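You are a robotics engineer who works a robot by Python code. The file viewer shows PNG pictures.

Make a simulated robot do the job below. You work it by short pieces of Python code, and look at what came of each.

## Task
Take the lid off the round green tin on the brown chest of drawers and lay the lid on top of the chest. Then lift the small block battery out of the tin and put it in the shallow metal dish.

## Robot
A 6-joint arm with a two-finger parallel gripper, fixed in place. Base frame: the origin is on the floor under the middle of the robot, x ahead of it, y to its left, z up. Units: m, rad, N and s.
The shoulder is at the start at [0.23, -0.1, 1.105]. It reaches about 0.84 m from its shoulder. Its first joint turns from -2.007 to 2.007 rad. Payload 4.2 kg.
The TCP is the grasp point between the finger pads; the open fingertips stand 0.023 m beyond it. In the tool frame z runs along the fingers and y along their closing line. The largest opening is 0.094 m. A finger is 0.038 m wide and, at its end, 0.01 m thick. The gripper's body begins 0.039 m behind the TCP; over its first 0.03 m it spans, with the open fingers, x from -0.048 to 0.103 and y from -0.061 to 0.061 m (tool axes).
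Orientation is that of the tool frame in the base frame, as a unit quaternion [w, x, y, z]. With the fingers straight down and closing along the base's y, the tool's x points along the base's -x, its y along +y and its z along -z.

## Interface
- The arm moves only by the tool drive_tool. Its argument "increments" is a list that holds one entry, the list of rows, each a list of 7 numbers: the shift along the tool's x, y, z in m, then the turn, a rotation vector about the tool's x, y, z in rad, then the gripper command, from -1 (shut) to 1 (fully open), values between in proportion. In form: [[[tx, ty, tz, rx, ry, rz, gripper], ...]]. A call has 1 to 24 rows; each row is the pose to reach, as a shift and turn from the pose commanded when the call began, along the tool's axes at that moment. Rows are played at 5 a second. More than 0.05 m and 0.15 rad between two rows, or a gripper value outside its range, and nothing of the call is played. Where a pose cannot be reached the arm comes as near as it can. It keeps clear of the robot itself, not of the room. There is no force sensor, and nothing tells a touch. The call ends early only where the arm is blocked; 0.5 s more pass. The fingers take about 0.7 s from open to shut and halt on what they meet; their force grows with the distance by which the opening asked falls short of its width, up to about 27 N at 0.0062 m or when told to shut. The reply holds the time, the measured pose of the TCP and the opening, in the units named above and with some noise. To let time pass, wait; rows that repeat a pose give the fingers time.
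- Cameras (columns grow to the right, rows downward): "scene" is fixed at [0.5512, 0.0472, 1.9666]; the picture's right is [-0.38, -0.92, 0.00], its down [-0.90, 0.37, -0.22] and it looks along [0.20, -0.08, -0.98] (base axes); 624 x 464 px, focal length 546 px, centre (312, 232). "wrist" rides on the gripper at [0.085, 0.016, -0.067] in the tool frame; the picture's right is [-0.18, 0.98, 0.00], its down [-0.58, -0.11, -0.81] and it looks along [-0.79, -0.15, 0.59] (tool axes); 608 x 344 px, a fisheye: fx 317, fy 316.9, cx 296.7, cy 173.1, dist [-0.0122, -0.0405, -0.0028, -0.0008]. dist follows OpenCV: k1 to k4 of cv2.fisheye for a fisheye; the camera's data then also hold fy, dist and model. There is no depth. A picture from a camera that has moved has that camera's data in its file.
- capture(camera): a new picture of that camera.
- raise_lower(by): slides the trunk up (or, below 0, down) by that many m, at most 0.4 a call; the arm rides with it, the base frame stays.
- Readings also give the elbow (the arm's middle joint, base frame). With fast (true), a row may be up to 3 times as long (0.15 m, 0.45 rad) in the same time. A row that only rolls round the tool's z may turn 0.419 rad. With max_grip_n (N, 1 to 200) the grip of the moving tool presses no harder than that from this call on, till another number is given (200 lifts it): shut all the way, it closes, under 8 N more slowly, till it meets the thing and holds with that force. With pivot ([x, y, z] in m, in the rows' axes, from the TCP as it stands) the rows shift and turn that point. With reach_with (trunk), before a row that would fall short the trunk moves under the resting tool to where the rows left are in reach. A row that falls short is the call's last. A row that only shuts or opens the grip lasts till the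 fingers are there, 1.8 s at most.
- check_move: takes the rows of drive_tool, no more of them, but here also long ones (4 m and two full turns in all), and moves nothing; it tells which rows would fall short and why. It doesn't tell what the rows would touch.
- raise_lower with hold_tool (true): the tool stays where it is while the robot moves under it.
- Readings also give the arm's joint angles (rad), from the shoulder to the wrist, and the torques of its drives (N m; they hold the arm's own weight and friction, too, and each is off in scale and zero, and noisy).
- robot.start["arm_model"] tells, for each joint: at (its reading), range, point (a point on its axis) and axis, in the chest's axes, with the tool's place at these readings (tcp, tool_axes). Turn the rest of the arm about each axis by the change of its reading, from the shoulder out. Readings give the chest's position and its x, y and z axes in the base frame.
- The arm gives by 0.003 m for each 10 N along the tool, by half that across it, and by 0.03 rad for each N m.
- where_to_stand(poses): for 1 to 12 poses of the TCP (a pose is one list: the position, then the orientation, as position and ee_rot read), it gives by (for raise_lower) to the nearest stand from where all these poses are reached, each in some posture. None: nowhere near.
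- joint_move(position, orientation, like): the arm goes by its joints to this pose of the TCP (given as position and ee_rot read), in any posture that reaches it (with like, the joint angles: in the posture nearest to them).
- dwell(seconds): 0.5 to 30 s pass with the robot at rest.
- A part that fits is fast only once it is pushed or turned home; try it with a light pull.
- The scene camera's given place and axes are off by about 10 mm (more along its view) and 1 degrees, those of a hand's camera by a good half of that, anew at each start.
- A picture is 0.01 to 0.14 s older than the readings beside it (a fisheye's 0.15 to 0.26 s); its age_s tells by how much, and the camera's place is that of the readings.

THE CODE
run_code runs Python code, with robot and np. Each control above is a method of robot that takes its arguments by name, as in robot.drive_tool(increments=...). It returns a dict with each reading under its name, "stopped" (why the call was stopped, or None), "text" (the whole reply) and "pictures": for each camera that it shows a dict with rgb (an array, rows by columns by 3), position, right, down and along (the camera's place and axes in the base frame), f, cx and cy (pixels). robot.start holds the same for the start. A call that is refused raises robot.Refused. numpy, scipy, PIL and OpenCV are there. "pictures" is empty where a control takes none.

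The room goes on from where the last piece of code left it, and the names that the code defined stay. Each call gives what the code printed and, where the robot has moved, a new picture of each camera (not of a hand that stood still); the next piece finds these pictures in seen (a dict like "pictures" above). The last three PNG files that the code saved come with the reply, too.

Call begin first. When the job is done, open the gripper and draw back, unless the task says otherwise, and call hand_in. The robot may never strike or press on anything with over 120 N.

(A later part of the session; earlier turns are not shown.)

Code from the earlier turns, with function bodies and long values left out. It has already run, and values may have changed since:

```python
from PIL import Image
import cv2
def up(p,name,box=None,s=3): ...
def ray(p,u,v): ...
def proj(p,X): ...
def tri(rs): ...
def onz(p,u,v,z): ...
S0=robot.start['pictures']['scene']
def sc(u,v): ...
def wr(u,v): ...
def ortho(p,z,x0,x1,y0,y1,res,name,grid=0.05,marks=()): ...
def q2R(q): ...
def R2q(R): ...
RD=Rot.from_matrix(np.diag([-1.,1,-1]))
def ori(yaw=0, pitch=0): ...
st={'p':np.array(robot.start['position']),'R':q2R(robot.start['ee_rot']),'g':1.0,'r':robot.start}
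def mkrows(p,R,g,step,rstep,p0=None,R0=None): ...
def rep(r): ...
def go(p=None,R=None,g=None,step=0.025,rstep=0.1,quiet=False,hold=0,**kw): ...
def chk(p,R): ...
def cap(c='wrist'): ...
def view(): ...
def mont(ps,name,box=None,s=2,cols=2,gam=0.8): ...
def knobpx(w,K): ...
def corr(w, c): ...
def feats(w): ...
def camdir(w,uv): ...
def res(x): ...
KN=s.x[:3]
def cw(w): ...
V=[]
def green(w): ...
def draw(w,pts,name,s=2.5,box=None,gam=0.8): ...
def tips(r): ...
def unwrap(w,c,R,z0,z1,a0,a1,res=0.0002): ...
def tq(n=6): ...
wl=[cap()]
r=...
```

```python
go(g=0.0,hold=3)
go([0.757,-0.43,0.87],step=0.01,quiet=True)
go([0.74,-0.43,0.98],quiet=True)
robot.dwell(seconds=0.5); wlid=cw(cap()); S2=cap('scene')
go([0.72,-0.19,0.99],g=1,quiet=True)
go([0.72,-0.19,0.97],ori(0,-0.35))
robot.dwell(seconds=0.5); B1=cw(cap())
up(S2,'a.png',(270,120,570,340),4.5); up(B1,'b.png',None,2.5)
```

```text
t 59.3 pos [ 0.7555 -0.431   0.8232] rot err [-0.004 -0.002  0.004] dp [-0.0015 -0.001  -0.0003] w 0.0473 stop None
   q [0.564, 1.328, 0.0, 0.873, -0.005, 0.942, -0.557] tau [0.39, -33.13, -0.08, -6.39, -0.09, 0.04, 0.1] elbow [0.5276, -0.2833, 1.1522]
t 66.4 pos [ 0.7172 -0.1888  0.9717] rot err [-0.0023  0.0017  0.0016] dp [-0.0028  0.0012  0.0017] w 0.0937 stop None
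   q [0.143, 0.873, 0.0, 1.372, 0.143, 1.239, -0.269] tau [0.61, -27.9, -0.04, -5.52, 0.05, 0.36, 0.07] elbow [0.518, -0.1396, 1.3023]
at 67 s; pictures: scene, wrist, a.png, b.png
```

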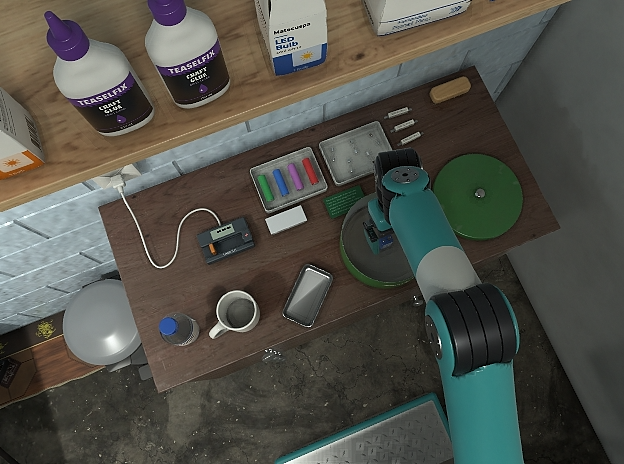

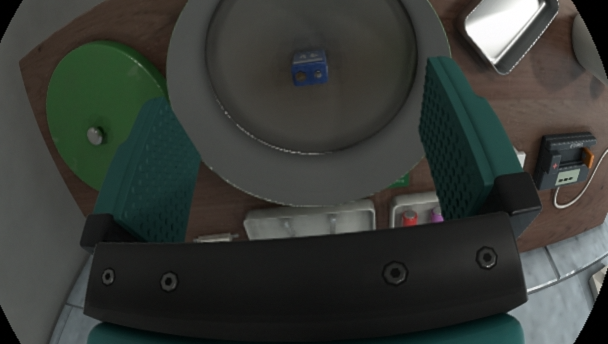

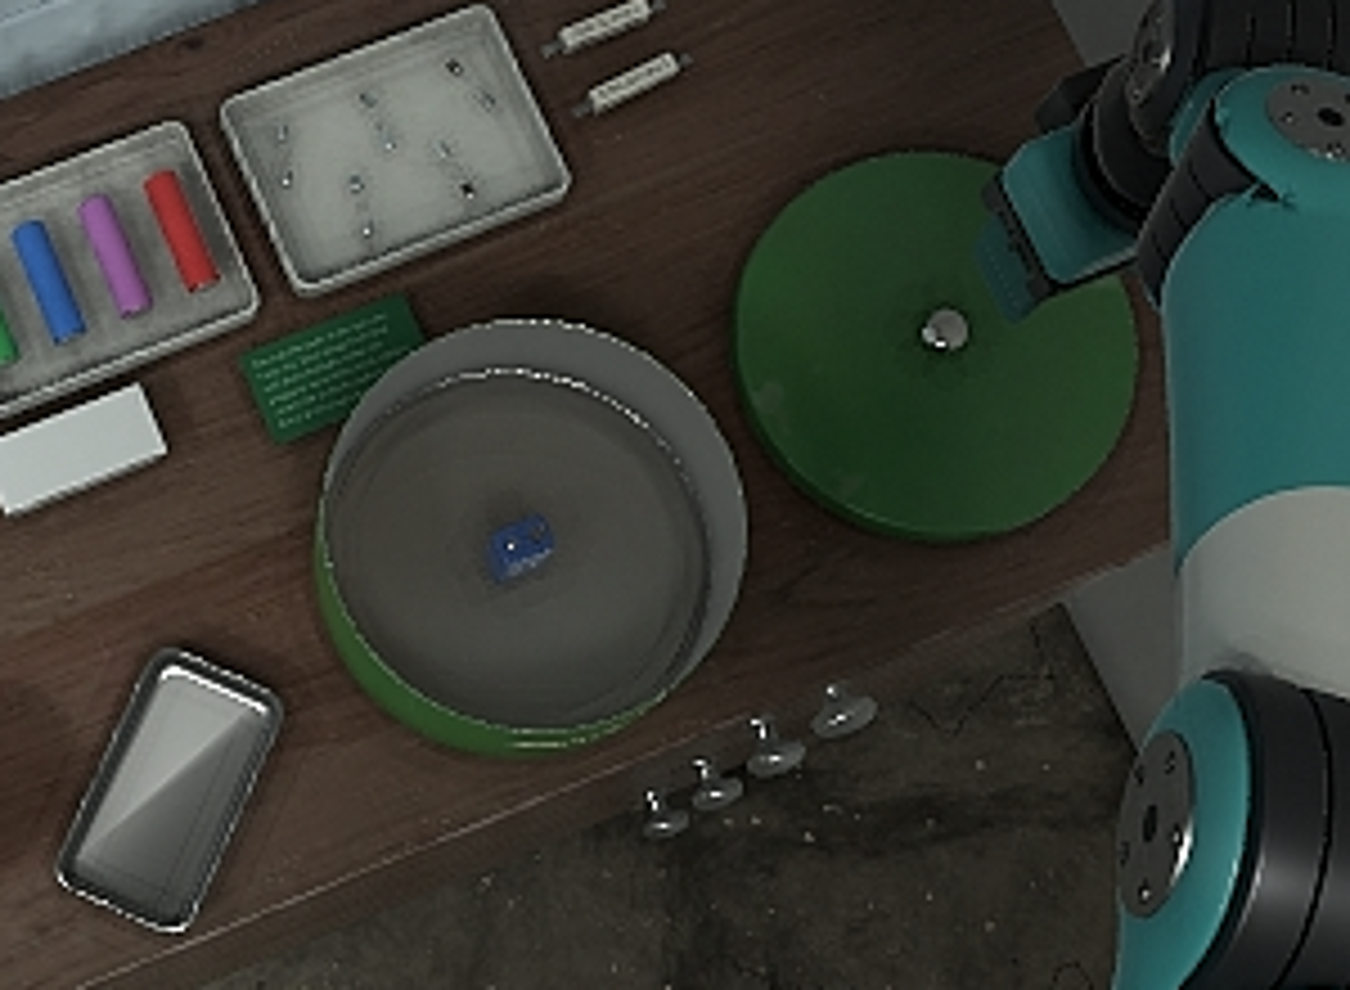

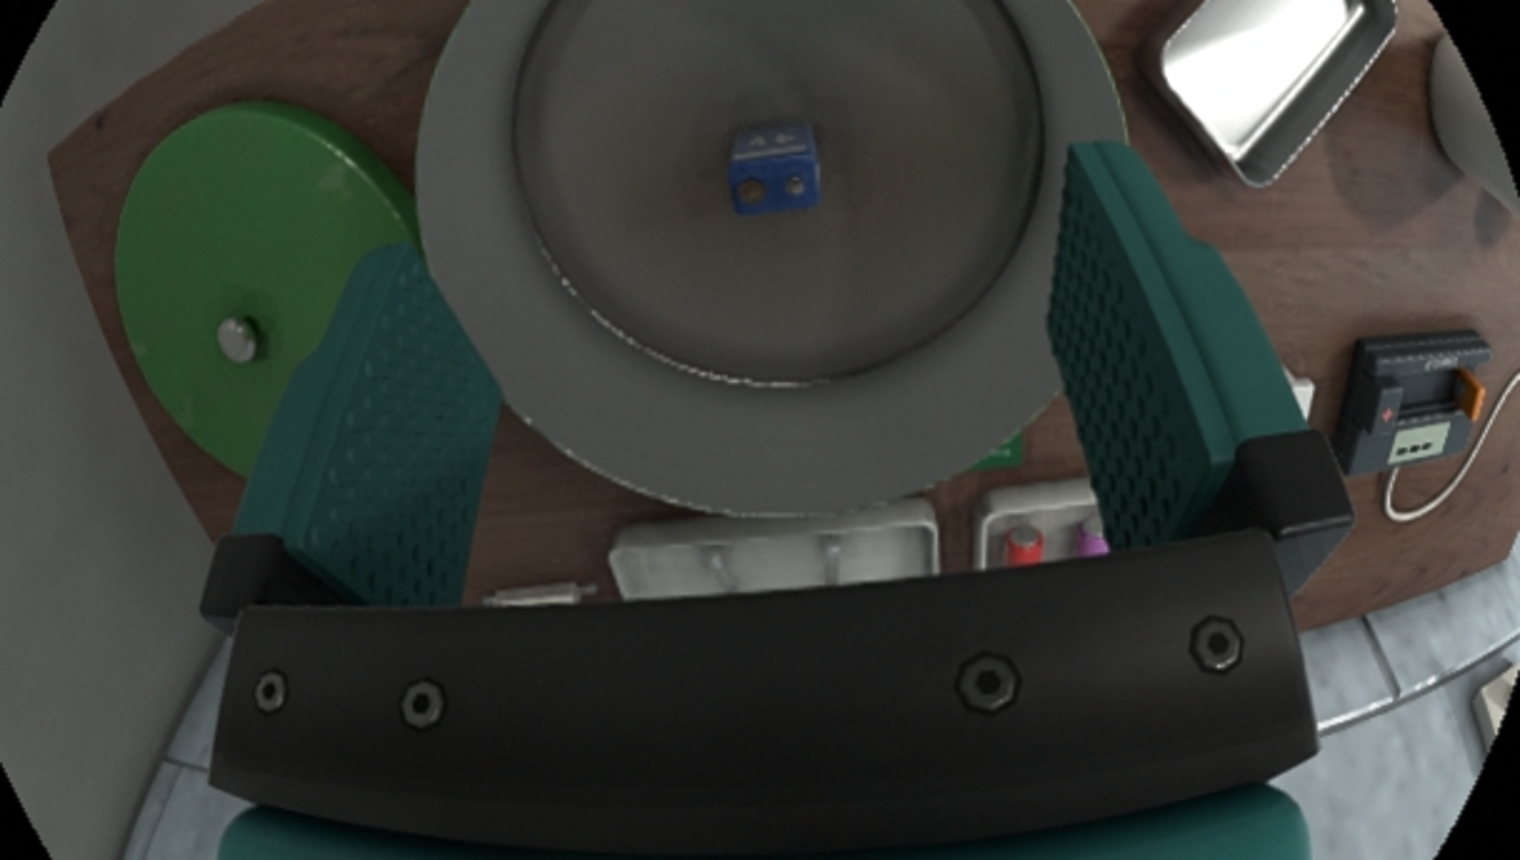

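```python
go([0.70,-0.19,0.93],RD,quiet=True); robot.dwell(seconds=0.5); B2=cw(cap())
go([0.734,-0.19,0.92],ori(0.7,0),quiet=True); robot.dwell(seconds=0.5); B3=cw(cap())
go([0.734,-0.19,0.92],ori(0,-0.3),quiet=True); robot.dwell(seconds=0.5); B4=cw(cap())
Bs=[B1,B2,B3,B4]
for z in (0.826,):
    ims=[ortho(b,z,0.69,0.78,-0.235,-0.145,0.000125,None,grid=0.01) for b in Bs]
Image.fromarray(np.vstack([np.hstack(ims[:2]),np.hstack(ims[2:])])).save('a.png')
ims=[ortho(b,0.866,0.6,0.88,-0.33,-0.05,0.0004,None,marks=[(KN[0],KN[1],0.097)]) for b in Bs]
Image.fromarray(np.vstack([np.hstack(ims[:2]),np.hstack(ims[2:])])).save('b.png')
```

```text
at 73 s; pictures: scene, wrist, a.png, b.png
```

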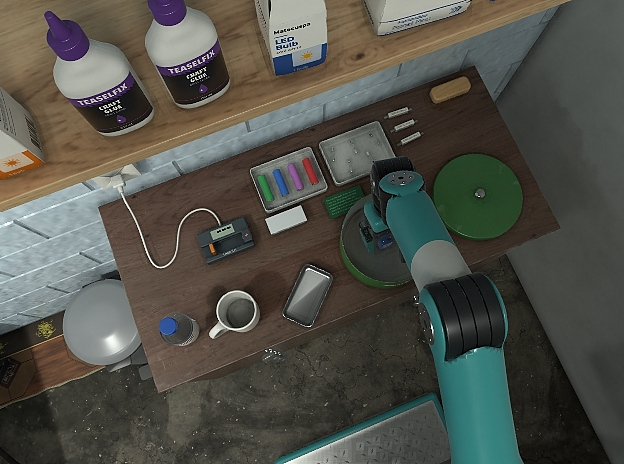

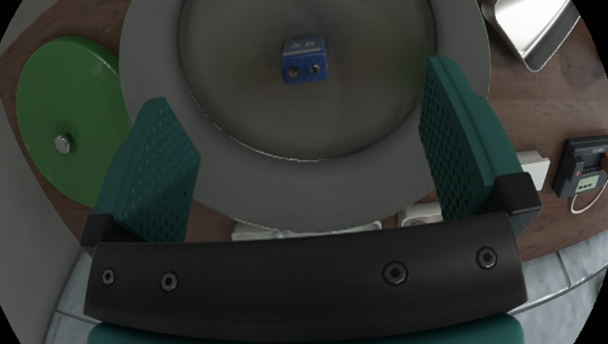

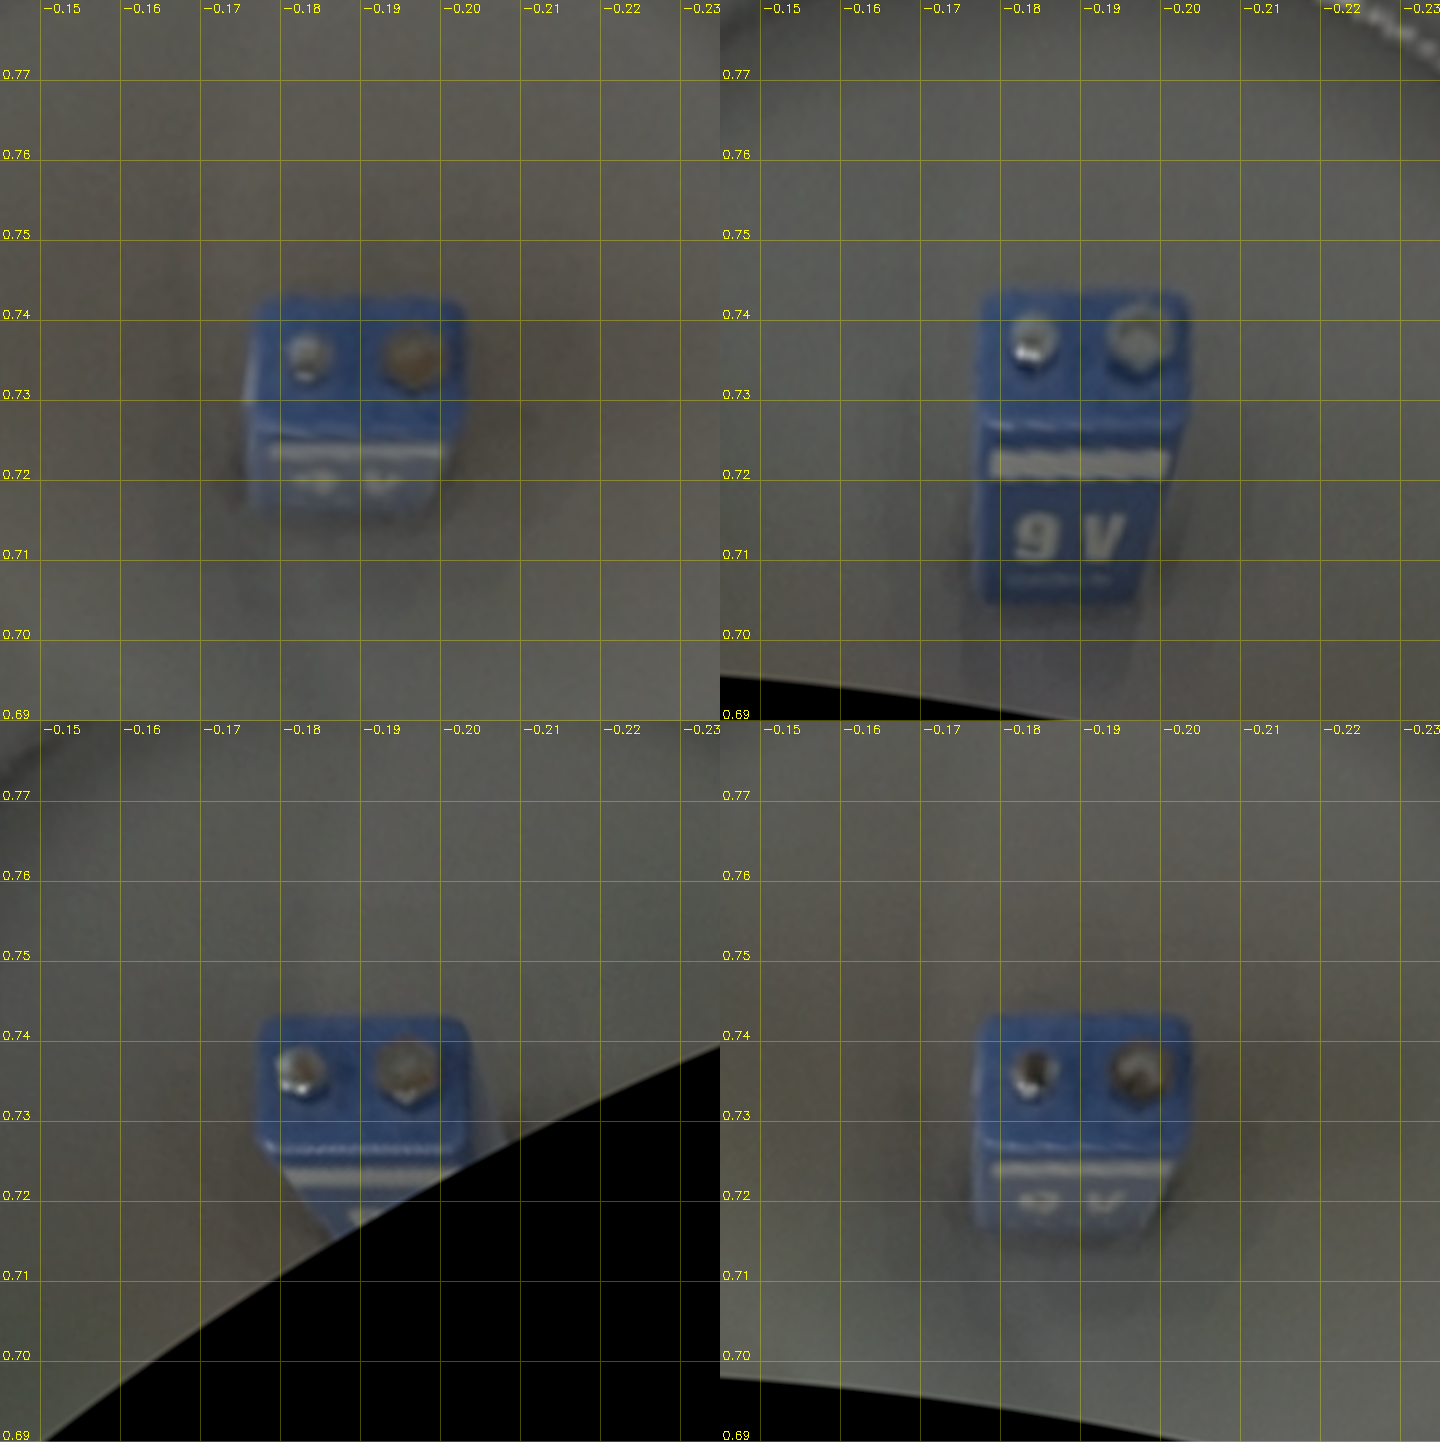

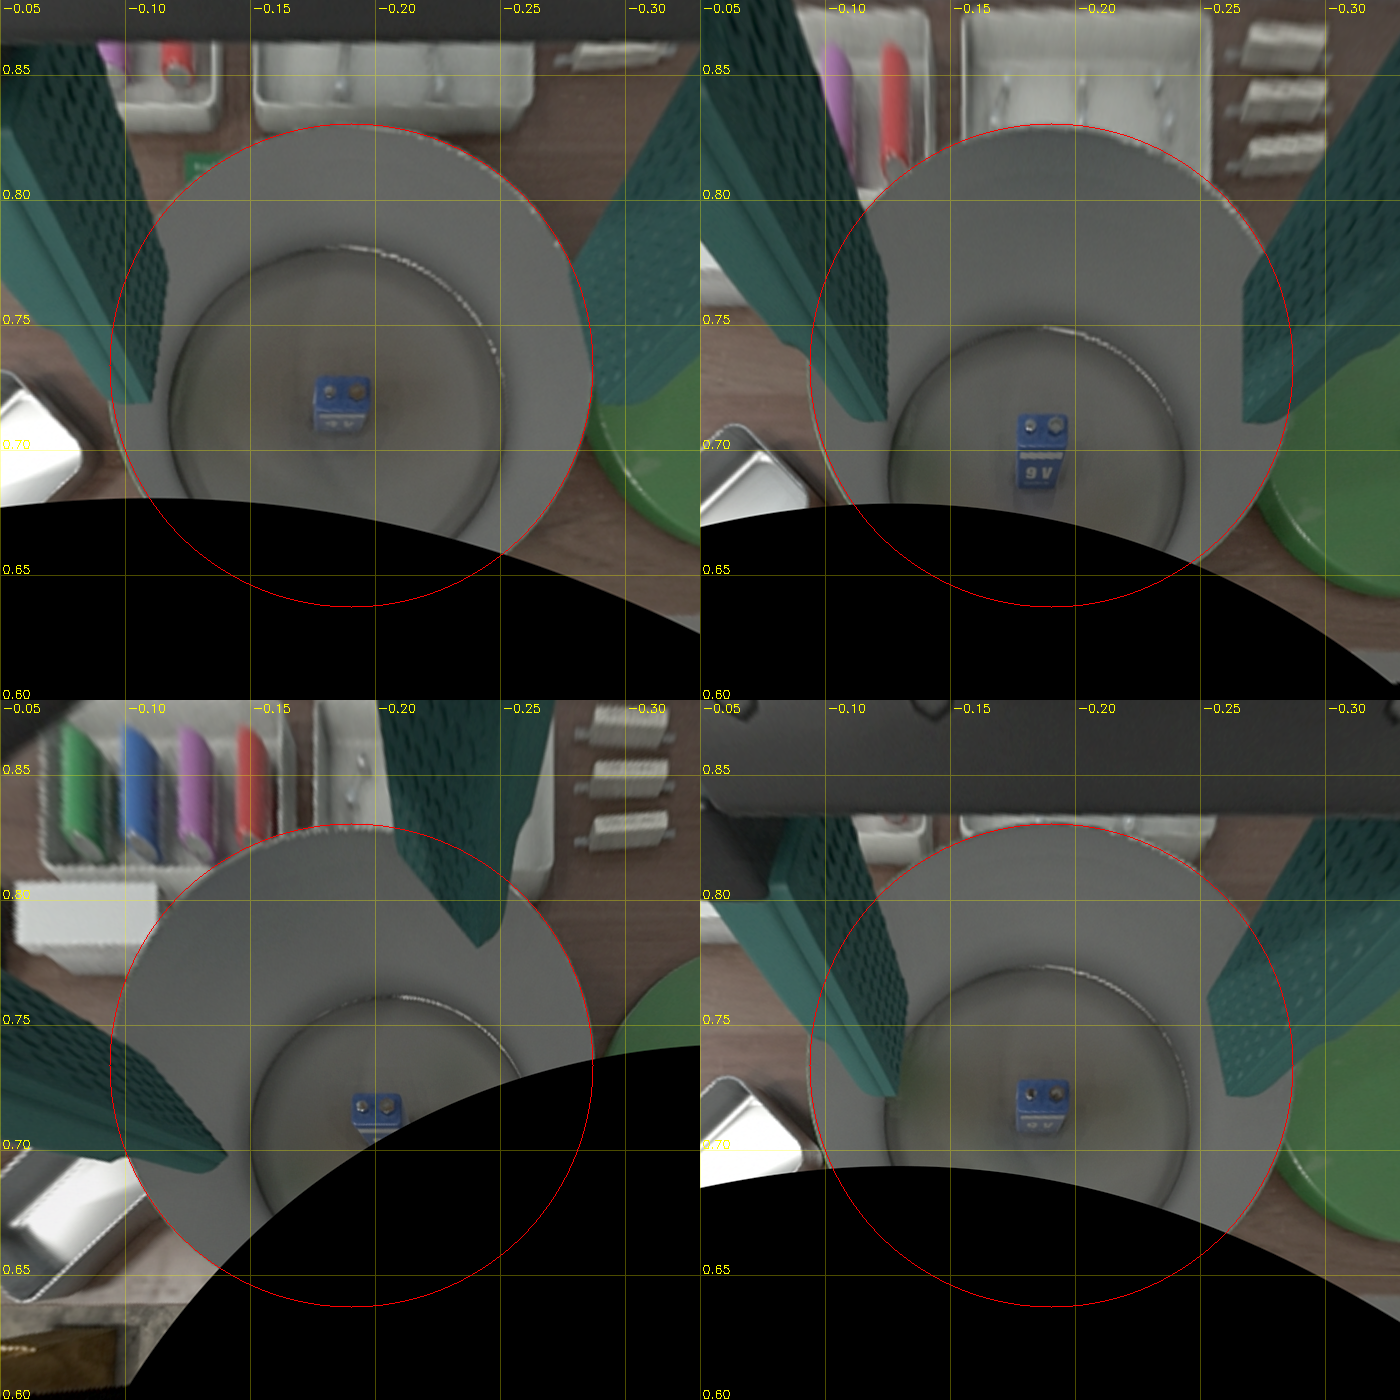

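```python
go([0.72,-0.17,0.96],RD,quiet=True)
go([0.66,0.0,0.96],ori(0,-0.35),quiet=True); robot.dwell(seconds=0.5); D1=cw(cap())
go([0.62,0.0,0.92],RD,quiet=True); robot.dwell(seconds=0.5); D2=cw(cap())
Ds=[D1,D2,V[2],V[1]]
ims=[ortho(b,z,0.6,0.8,-0.09,0.11,0.0004,None,grid=0.02) for z in (0.80,0.781) for b in Ds[:3]]
Image.fromarray(np.vstack([np.hstack(ims[:3]),np.hstack(ims[3:])])).save('a.png')
up(D2,'b.png',None,2.5)
```

```text
at 79 s; pictures: scene, wrist, a.png, b.png
```

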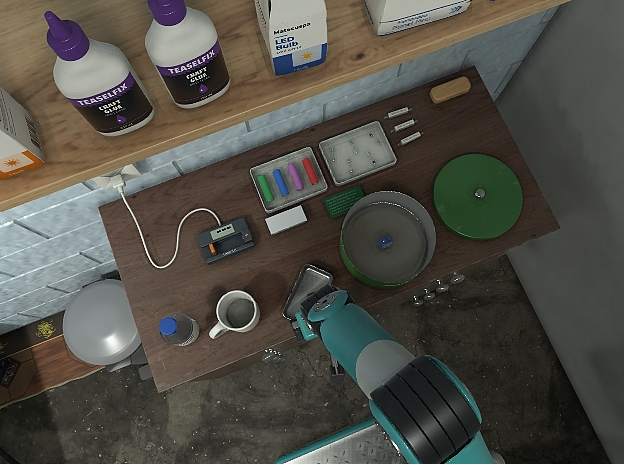

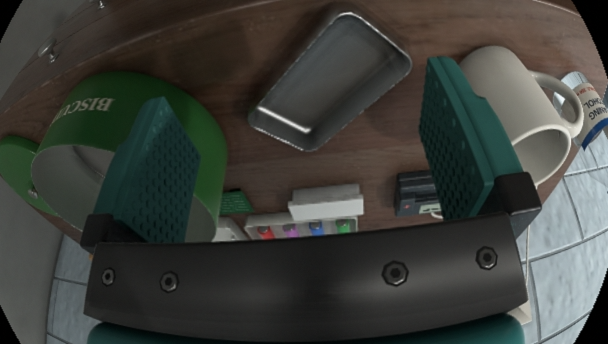

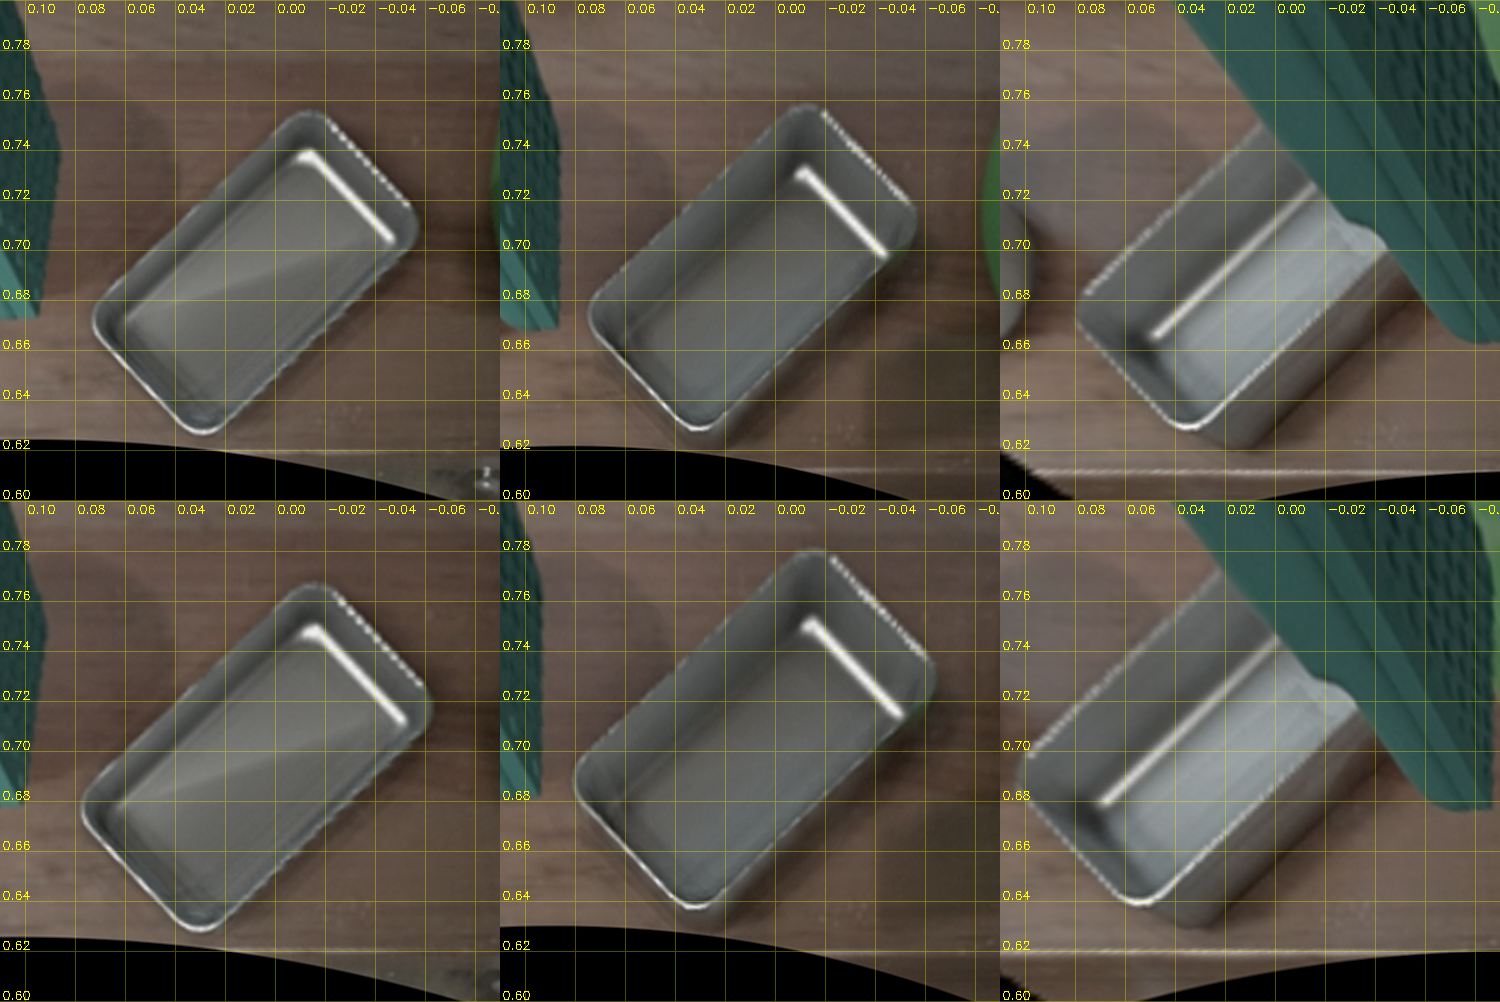

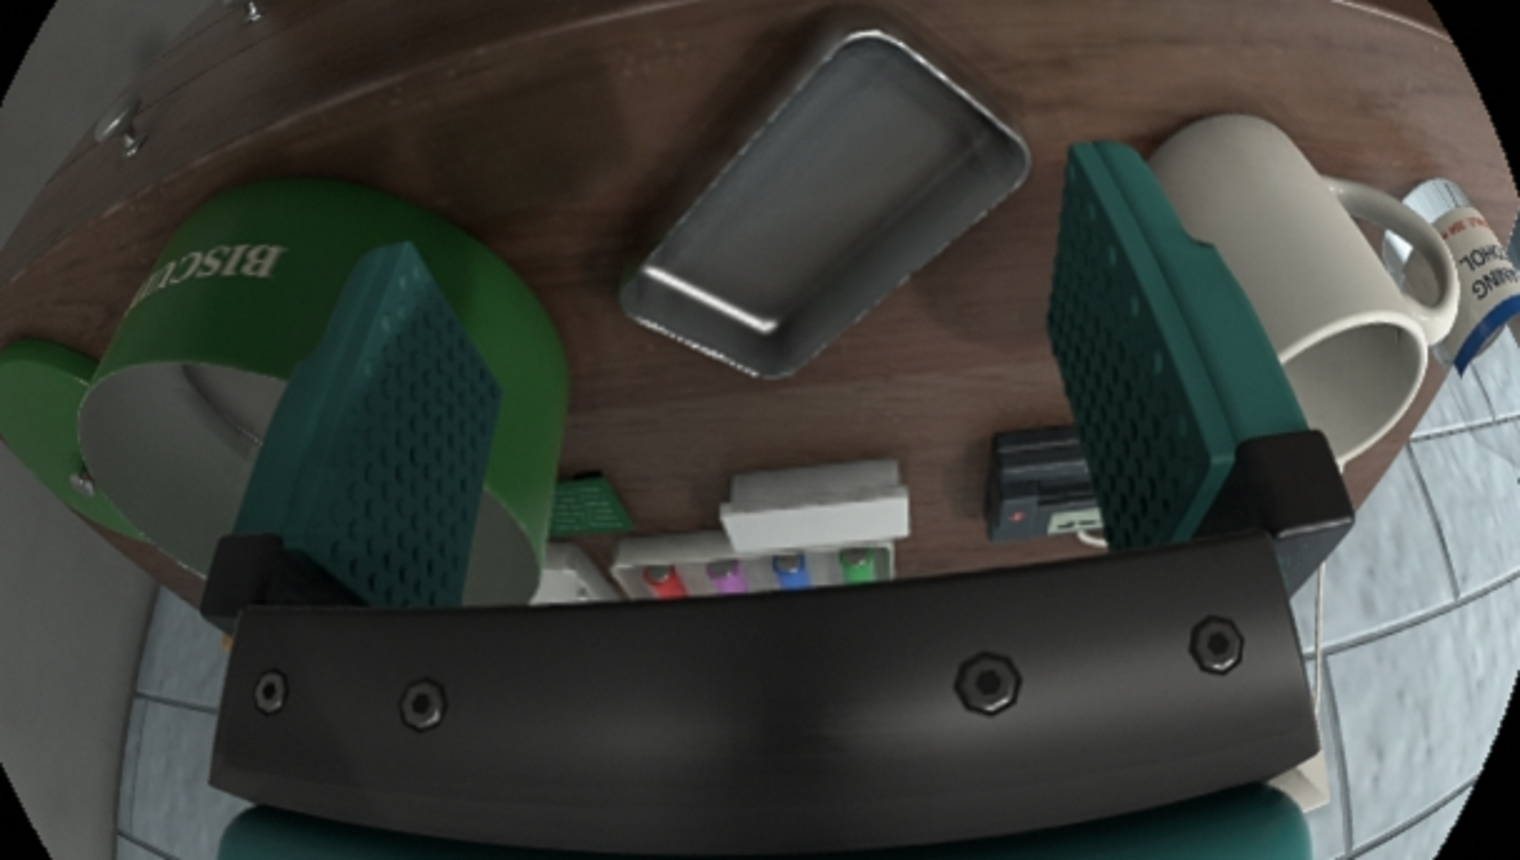

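```python
go([0.64,-0.01,0.96],RD,quiet=True)
go([0.735,-0.19,0.95],RD,g=0.15,quiet=True)
go([0.735,-0.1895,0.87],RD,step=0.012)
r=robot.dwell(seconds=0.5); w=cw(cap())
BT=np.array([0.7343,-0.190,0.826])
draw(w,tips(r)+[BT+[a*0.00875,b*0.01325,0] for a in(-1,1) for b in(-1,1)],'a.png')
```

```text
t 83.7 pos [ 0.735  -0.1903  0.8691] rot err [-0.002  0.002  0.002] dp [ 0.     -0.0008 -0.0009] w 0.0537 stop None
   q [0.178, 0.946, 0.0, 1.585, -0.003, 0.614, -0.175] tau [0.64, -28.87, -0.15, -4.57, -0.11, -0.11, 0.08] elbow [0.5293, -0.1559, 1.2793]
at 84 s; pictures: scene, wrist, a.png
```

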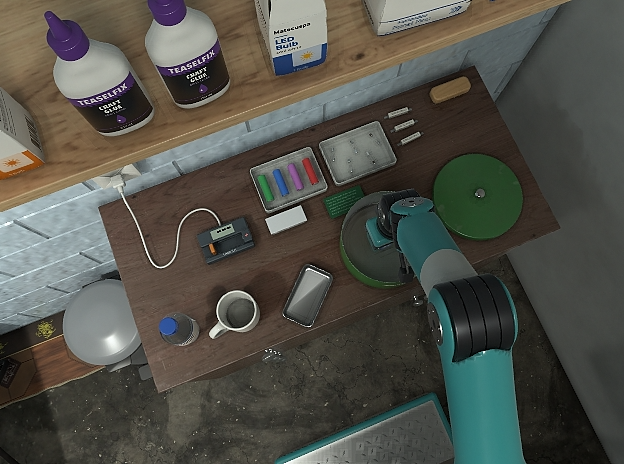

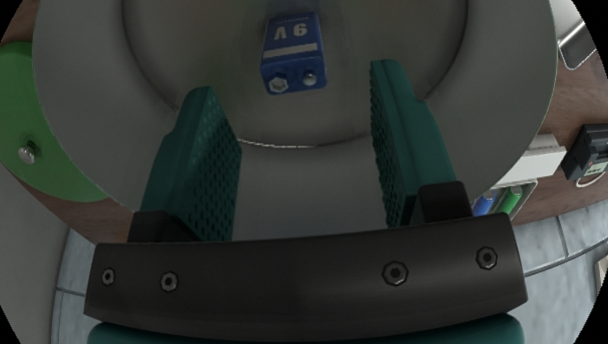

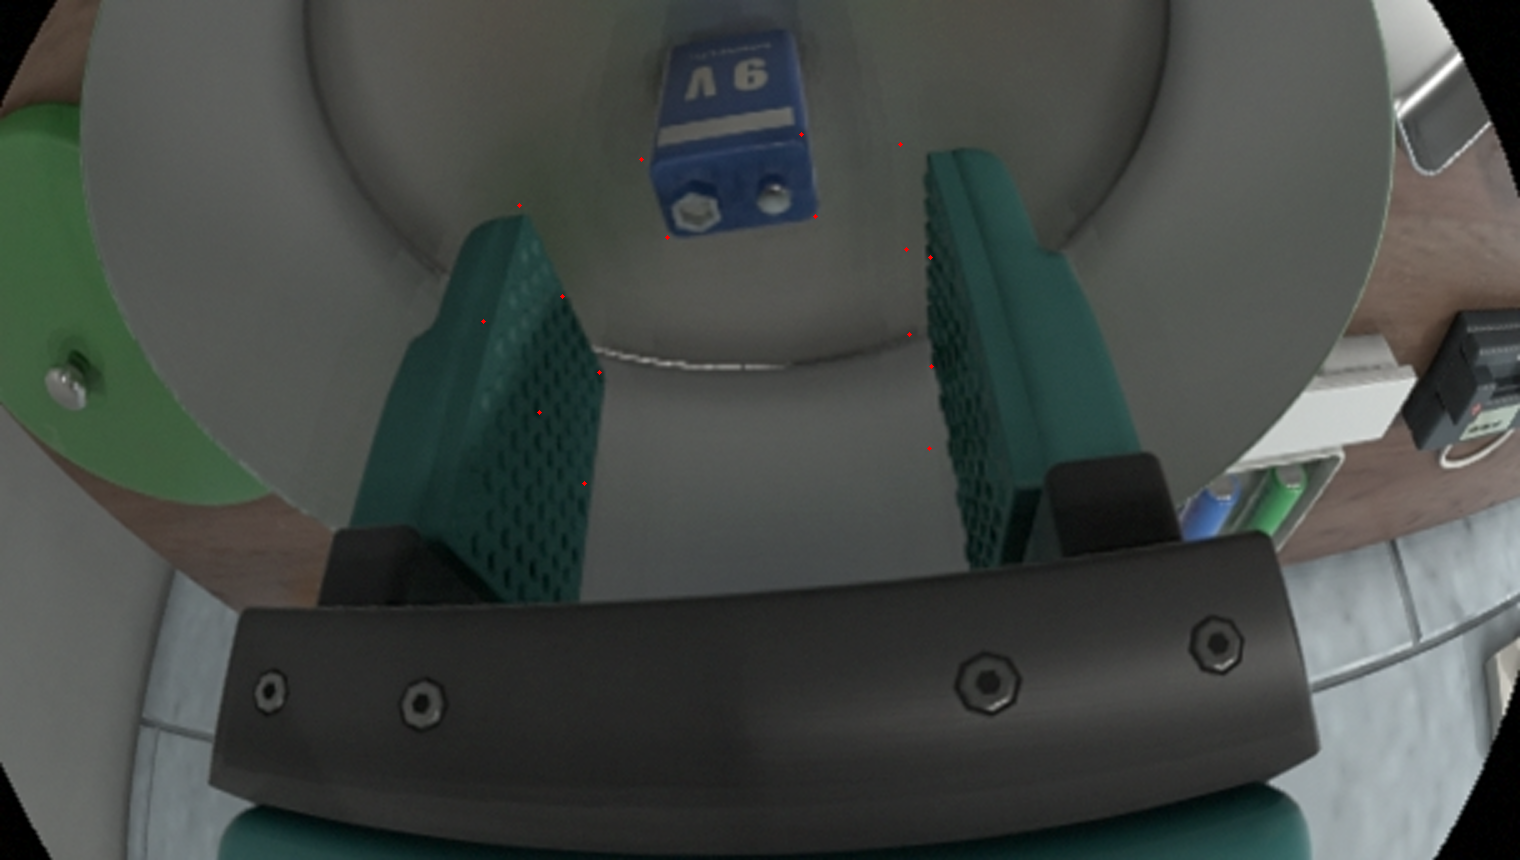

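```python
go([0.735,-0.1905,0.842],RD,step=0.007)
go([0.735,-0.1905,0.833],RD,step=0.003,hold=1)
wa=cap()
r=go(g=-1,max_grip_n=15); r=robot.dwell(seconds=0.7); rep(r); bat_p=np.array(r['position'])
wb=cap(); mont([wa,wb],'a.png',(150,0,450,260),2.6)
```

```text
t 85.5 pos [ 0.7348 -0.1907  0.8429] rot err [-0.002  0.002  0.002] dp [-0.0002 -0.0002  0.0009] w 0.0537 stop None
   q [0.18, 1.007, 0.0, 1.566, -0.003, 0.571, -0.176] tau [0.43, -28.81, -0.05, -4.14, -0.12, -0.11, 0.07] elbow [0.5401, -0.1574, 1.2597]
t 86.8 pos [ 0.735  -0.1903  0.8317] rot err [-0.002  0.002  0.002] dp [ 0.      0.0002 -0.0013] w 0.0537 stop None
   q [0.18, 1.026, 0.0, 1.56, -0.003, 0.557, -0.176] tau [0.42, -27.93, -0.1, -4.52, -0.09, -0.12, 0.09] elbow [0.5435, -0.158, 1.2542]
t 88.6 pos [ 0.7352 -0.1905  0.8317] rot err [-0.004  0.002  0.002] dp [ 0.0002  0.     -0.0013] w 0.0262 stop None
   q [0.182, 1.028, 0.0, 1.559, -0.005, 0.559, -0.176] tau [0.29, -28.79, -0.08, -4.37, -0.07, -0.08, 0.07] elbow [0.5444, -0.158, 1.2537]
t 89.3 pos [ 0.7352 -0.1905  0.8317] rot err [-0.004  0.002  0.002] dp [ 0.0002  0.     -0.0013] w 0.0262 stop None
   q [0.182, 1.028, 0.0, 1.559, -0.005, 0.559, -0.176] tau [0.4, -28.77, -0.05, -4.35, -0.08, -0.06, 0.06] elbow [0.5444, -0.158, 1.2537]
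at 89 s; pictures: scene, wrist, a.png
```

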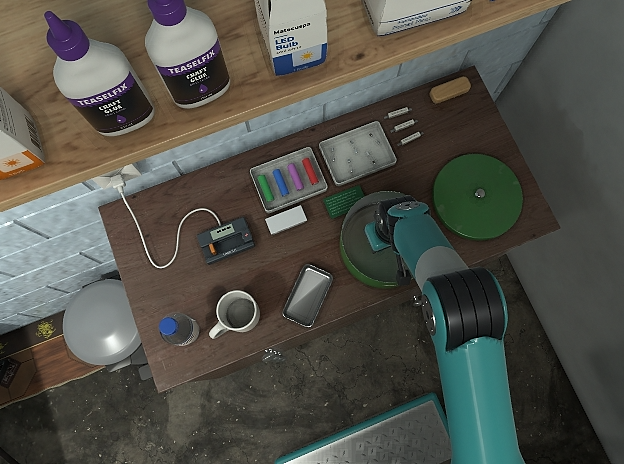

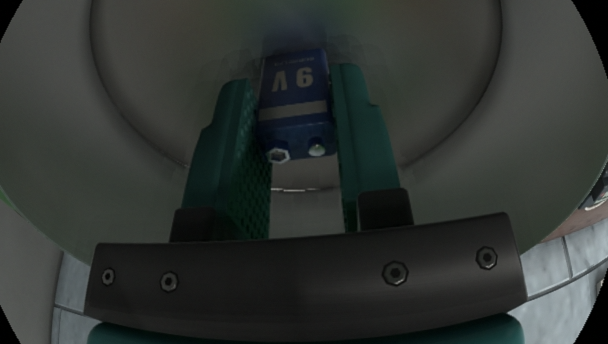

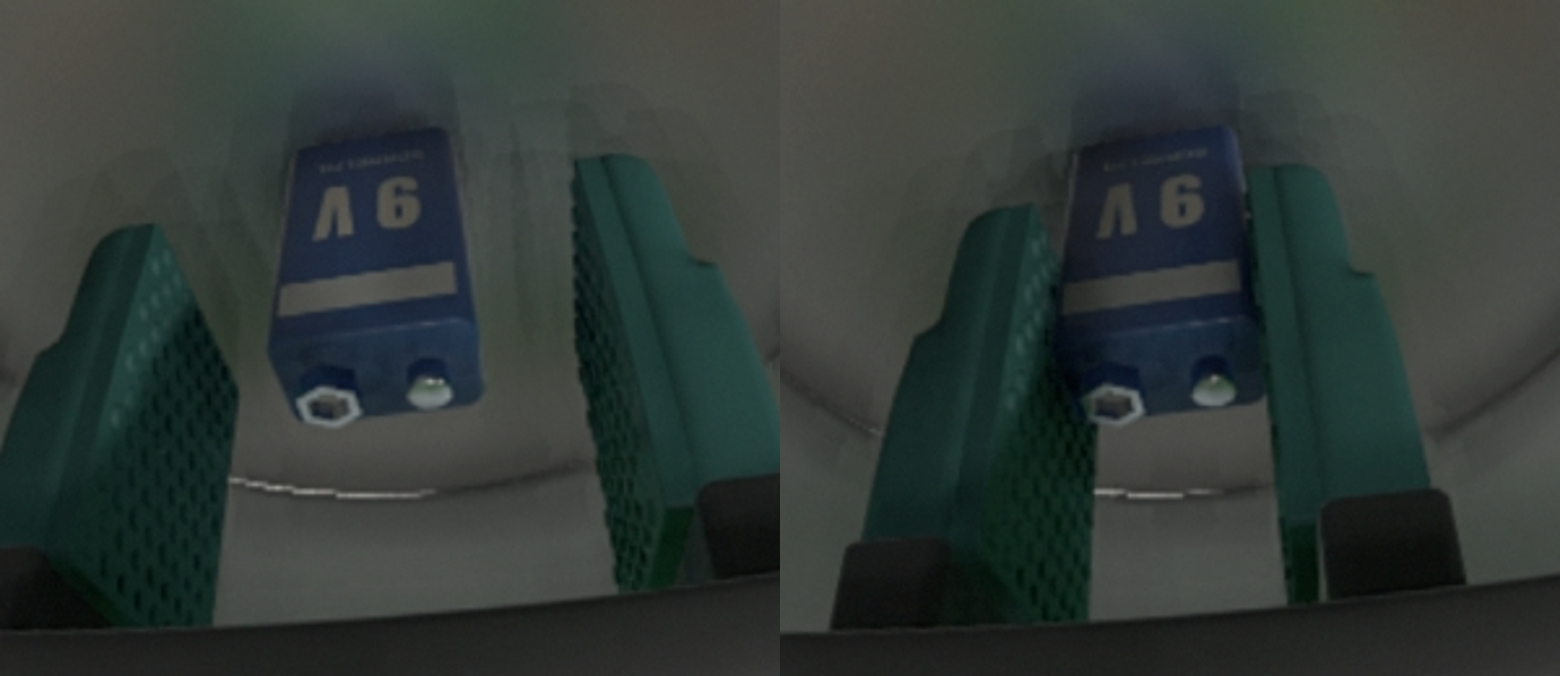

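```python
go([0.735,-0.1905,0.85],RD,step=0.005,quiet=True)
r=go([0.735,-0.1905,0.96],RD,step=0.015)
assert r['grip_width']>0.022
go([0.692,0.008,0.96],RD,step=0.02,quiet=True)
go([0.692,0.008,0.87],RD,step=0.012)
r=robot.dwell(seconds=0.5); w=cw(cap())
draw(w,[np.array([r['position'][0],r['position'][1],0.781])+[a*0.00875,b*0.01325,0] for a in(-1,1) for b in(-1,1)],'a.png')
```

```text
t 92.5 pos [ 0.7342 -0.1904  0.9584] rot err [-0.004  0.002  0.002] dp [-0.0008  0.0001 -0.0016] w 0.0262 stop None
   q [0.182, 0.766, 0.0, 1.599, -0.005, 0.778, -0.175] tau [0.64, -26.91, 0.01, -5.53, -0.13, 0.02, 0.05] elbow [0.4944, -0.1465, 1.3324]
t 97.1 pos [0.6922 0.0077 0.8697] rot err [-0.004  0.002  0.002] dp [ 0.0002 -0.0003 -0.0003] w 0.0262 stop None
   q [-0.225, 0.878, 0.0, 1.761, -0.005, 0.504, 0.23] tau [0.19, -27.65, -0.11, -4.24, -0.07, 0.05, 0.11] elbow [0.5177, -0.0331, 1.2989]
at 98 s; pictures: scene, wrist, a.png
```

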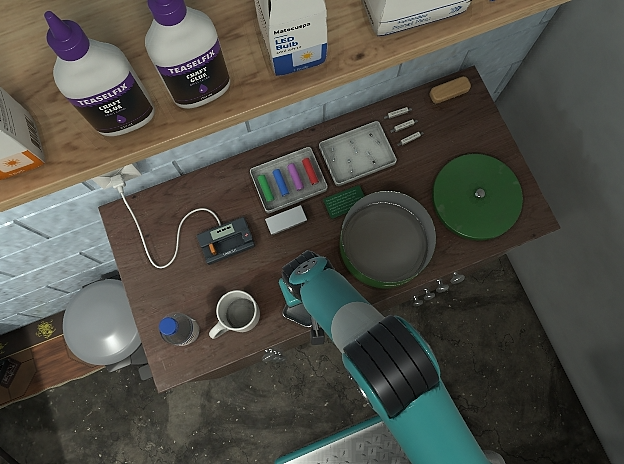

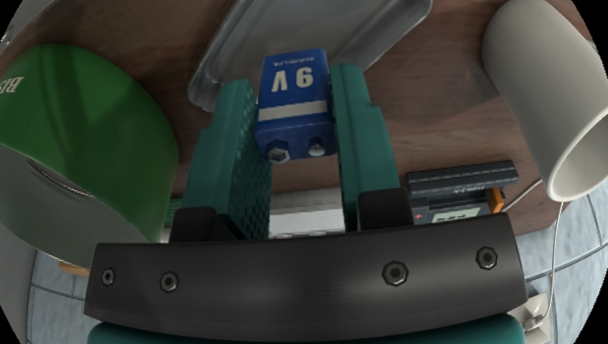

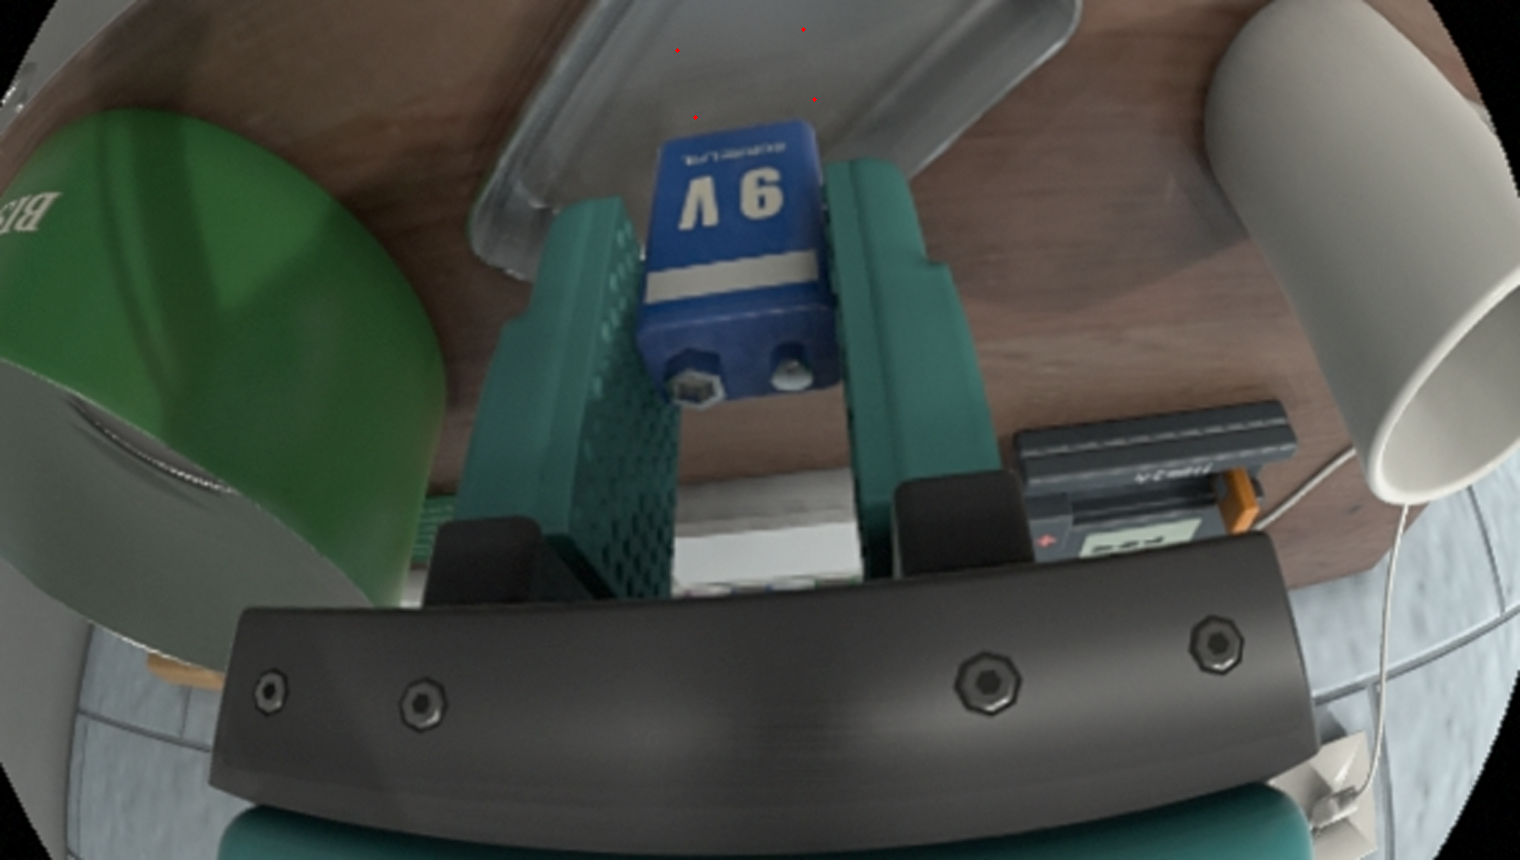

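```python
go([0.691,0.008,0.845],RD,step=0.006,quiet=True)
r=go([0.691,0.008,0.839],RD,step=0.003,hold=1)
def tau(n=2): return np.mean([robot.dwell(seconds=0.5)['joint torques'] for i in range(n)],0)
t0=tau(); print(t0)
for z in np.arange(0.837,0.8275,-0.0015):
    r=go([0.691,0.008,z],RD,step=0.002,quiet=True); t=tau(); print(round(z,4),r['position'],t-t0)
    if t[1]-t0[1]>1.2: break
up(cap(),'a.png',None,2.5)
```

```text
t 100.0 pos [0.6901 0.0083 0.8386] rot err [-0.004  0.002  0.002] dp [-0.0009  0.0003 -0.0004] w 0.0262 stop None
   q [-0.227, 0.948, 0.0, 1.744, -0.005, 0.45, 0.23] tau [0.61, -27.11, -0.1, -3.81, -0.1, -0.1, 0.11] elbow [0.5289, -0.0311, 1.279]
[  0.265 -27.57   -0.01   -3.79   -0.13   -0.05    0.085]
0.837 [0.6902, 0.0085, 0.8367] [ 0.06  -0.04  -0.17  -0.08   0.02   0.     0.015]
0.8355 [0.6917, 0.008, 0.8361] [ 0.205 -0.025 -0.035 -0.12   0.035  0.01   0.01 ]
0.834 [0.6902, 0.0083, 0.8329] [ 0.11  -0.055  0.055 -0.125  0.025  0.035  0.02 ]
0.8325 [0.6901, 0.0073, 0.833] [ 0.19   1.625 -0.105  0.26   0.05  -0.115 -0.005]
at 107 s; pictures: scene, wrist, a.png
```

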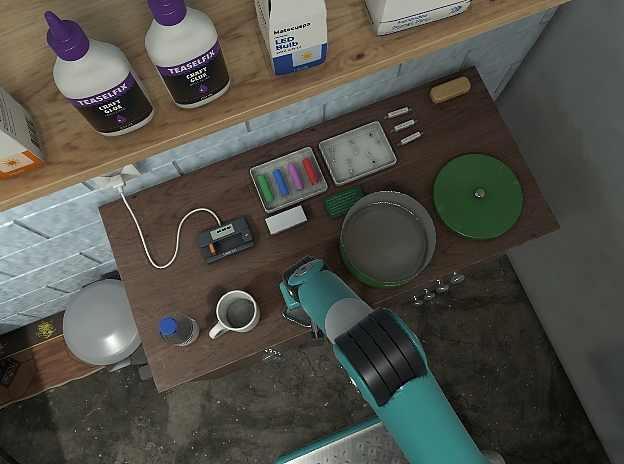

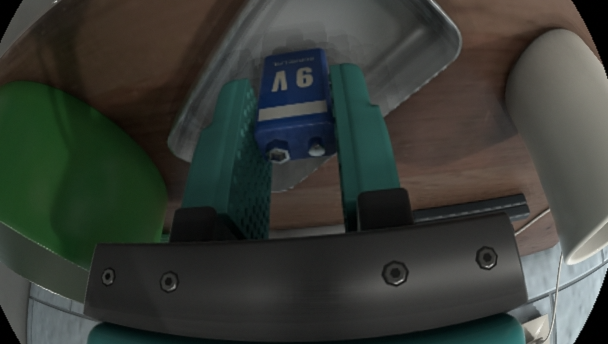

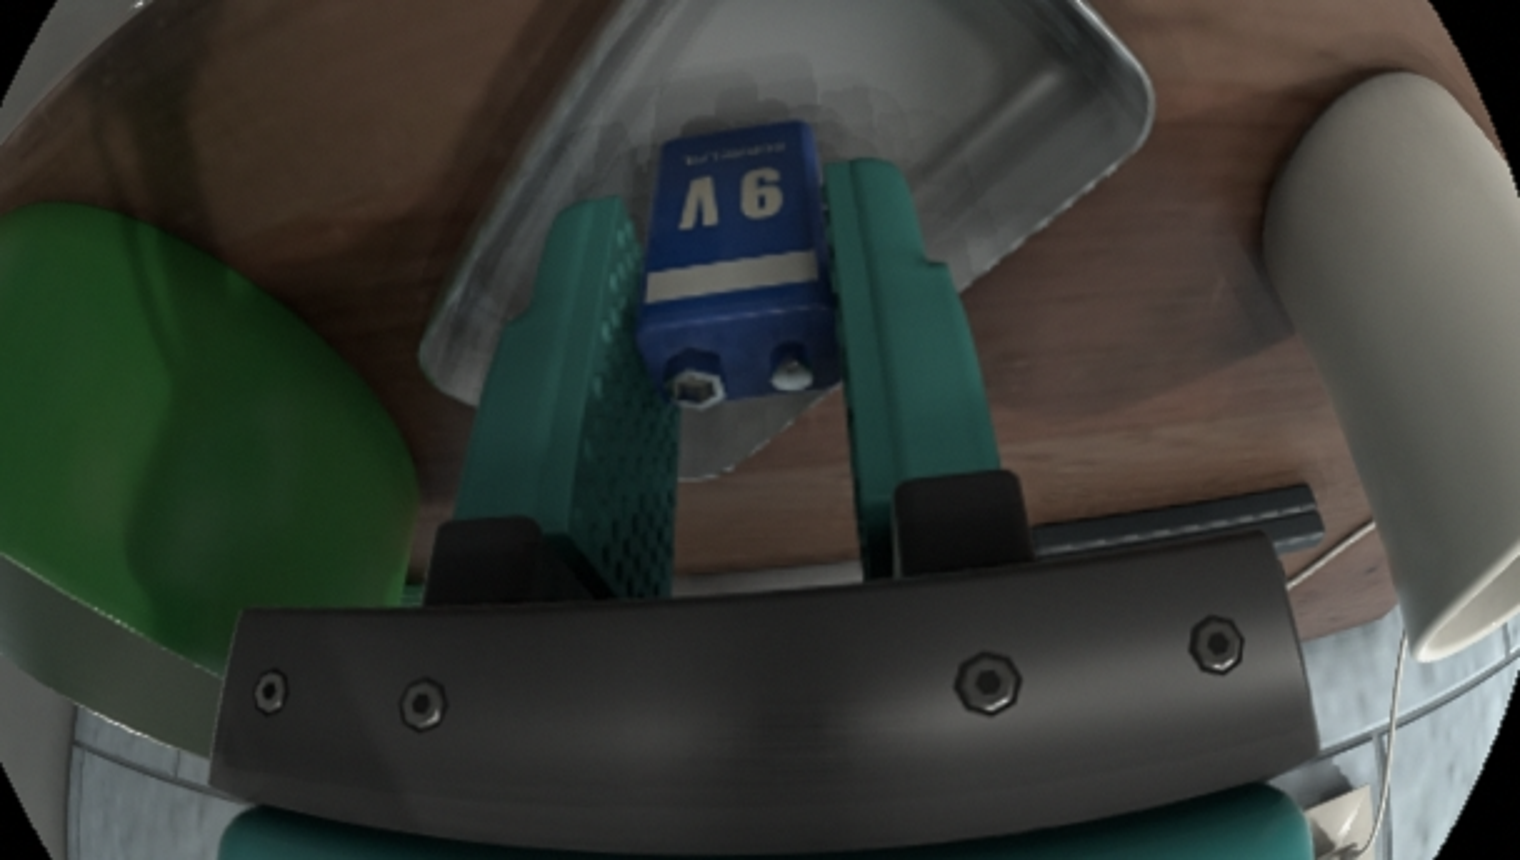

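```python
go(g=0.15,hold=4)
go([0.691,0.008,0.87],RD,step=0.007,quiet=True)
go([0.68,0.008,0.96],RD,step=0.02,quiet=True)
go([0.62,0.0,0.97],RD,g=1,quiet=True); robot.dwell(seconds=0.6); E1=cw(cap())
go([0.52,-0.2,1.12],RD); robot.dwell(seconds=2); E2=cw(cap()); S3=cap('scene')
up(E1,'a.png',None,2.5)
mont([S0,S3],'b.png',(90,50,570,400),1.9,cols=2)
ortho(E2,0.779,0.55,1.1,-0.62,0.4,0.0007,'c.png');
```

```text
t 108.4 pos [0.6904 0.0076 0.8318] rot err [-0.004  0.002  0.002] dp [-0.0006 -0.0004 -0.0007] w 0.0543 stop None
   q [-0.227, 0.963, 0.0, 1.74, -0.005, 0.438, 0.23] tau [0.35, -27.17, -0.21, -3.81, -0.1, -0.02, 0.07] elbow [0.53, -0.0333, 1.274]
t 115.5 pos [ 0.5188 -0.2009  1.1204] rot err [-0.008  0.002  0.004] dp [-0.0012 -0.0009  0.0004] w 0.0941 stop None
   q [0.342, -0.002, 0.0, 2.218, -0.01, 0.929, -0.333] tau [0.19, -10.75, 0.09, -6.23, -0.02, 0.05, 0.09] elbow [0.2636, -0.1118, 1.4535]
at 118 s; pictures: scene, wrist, a.png, b.png, c.png
```

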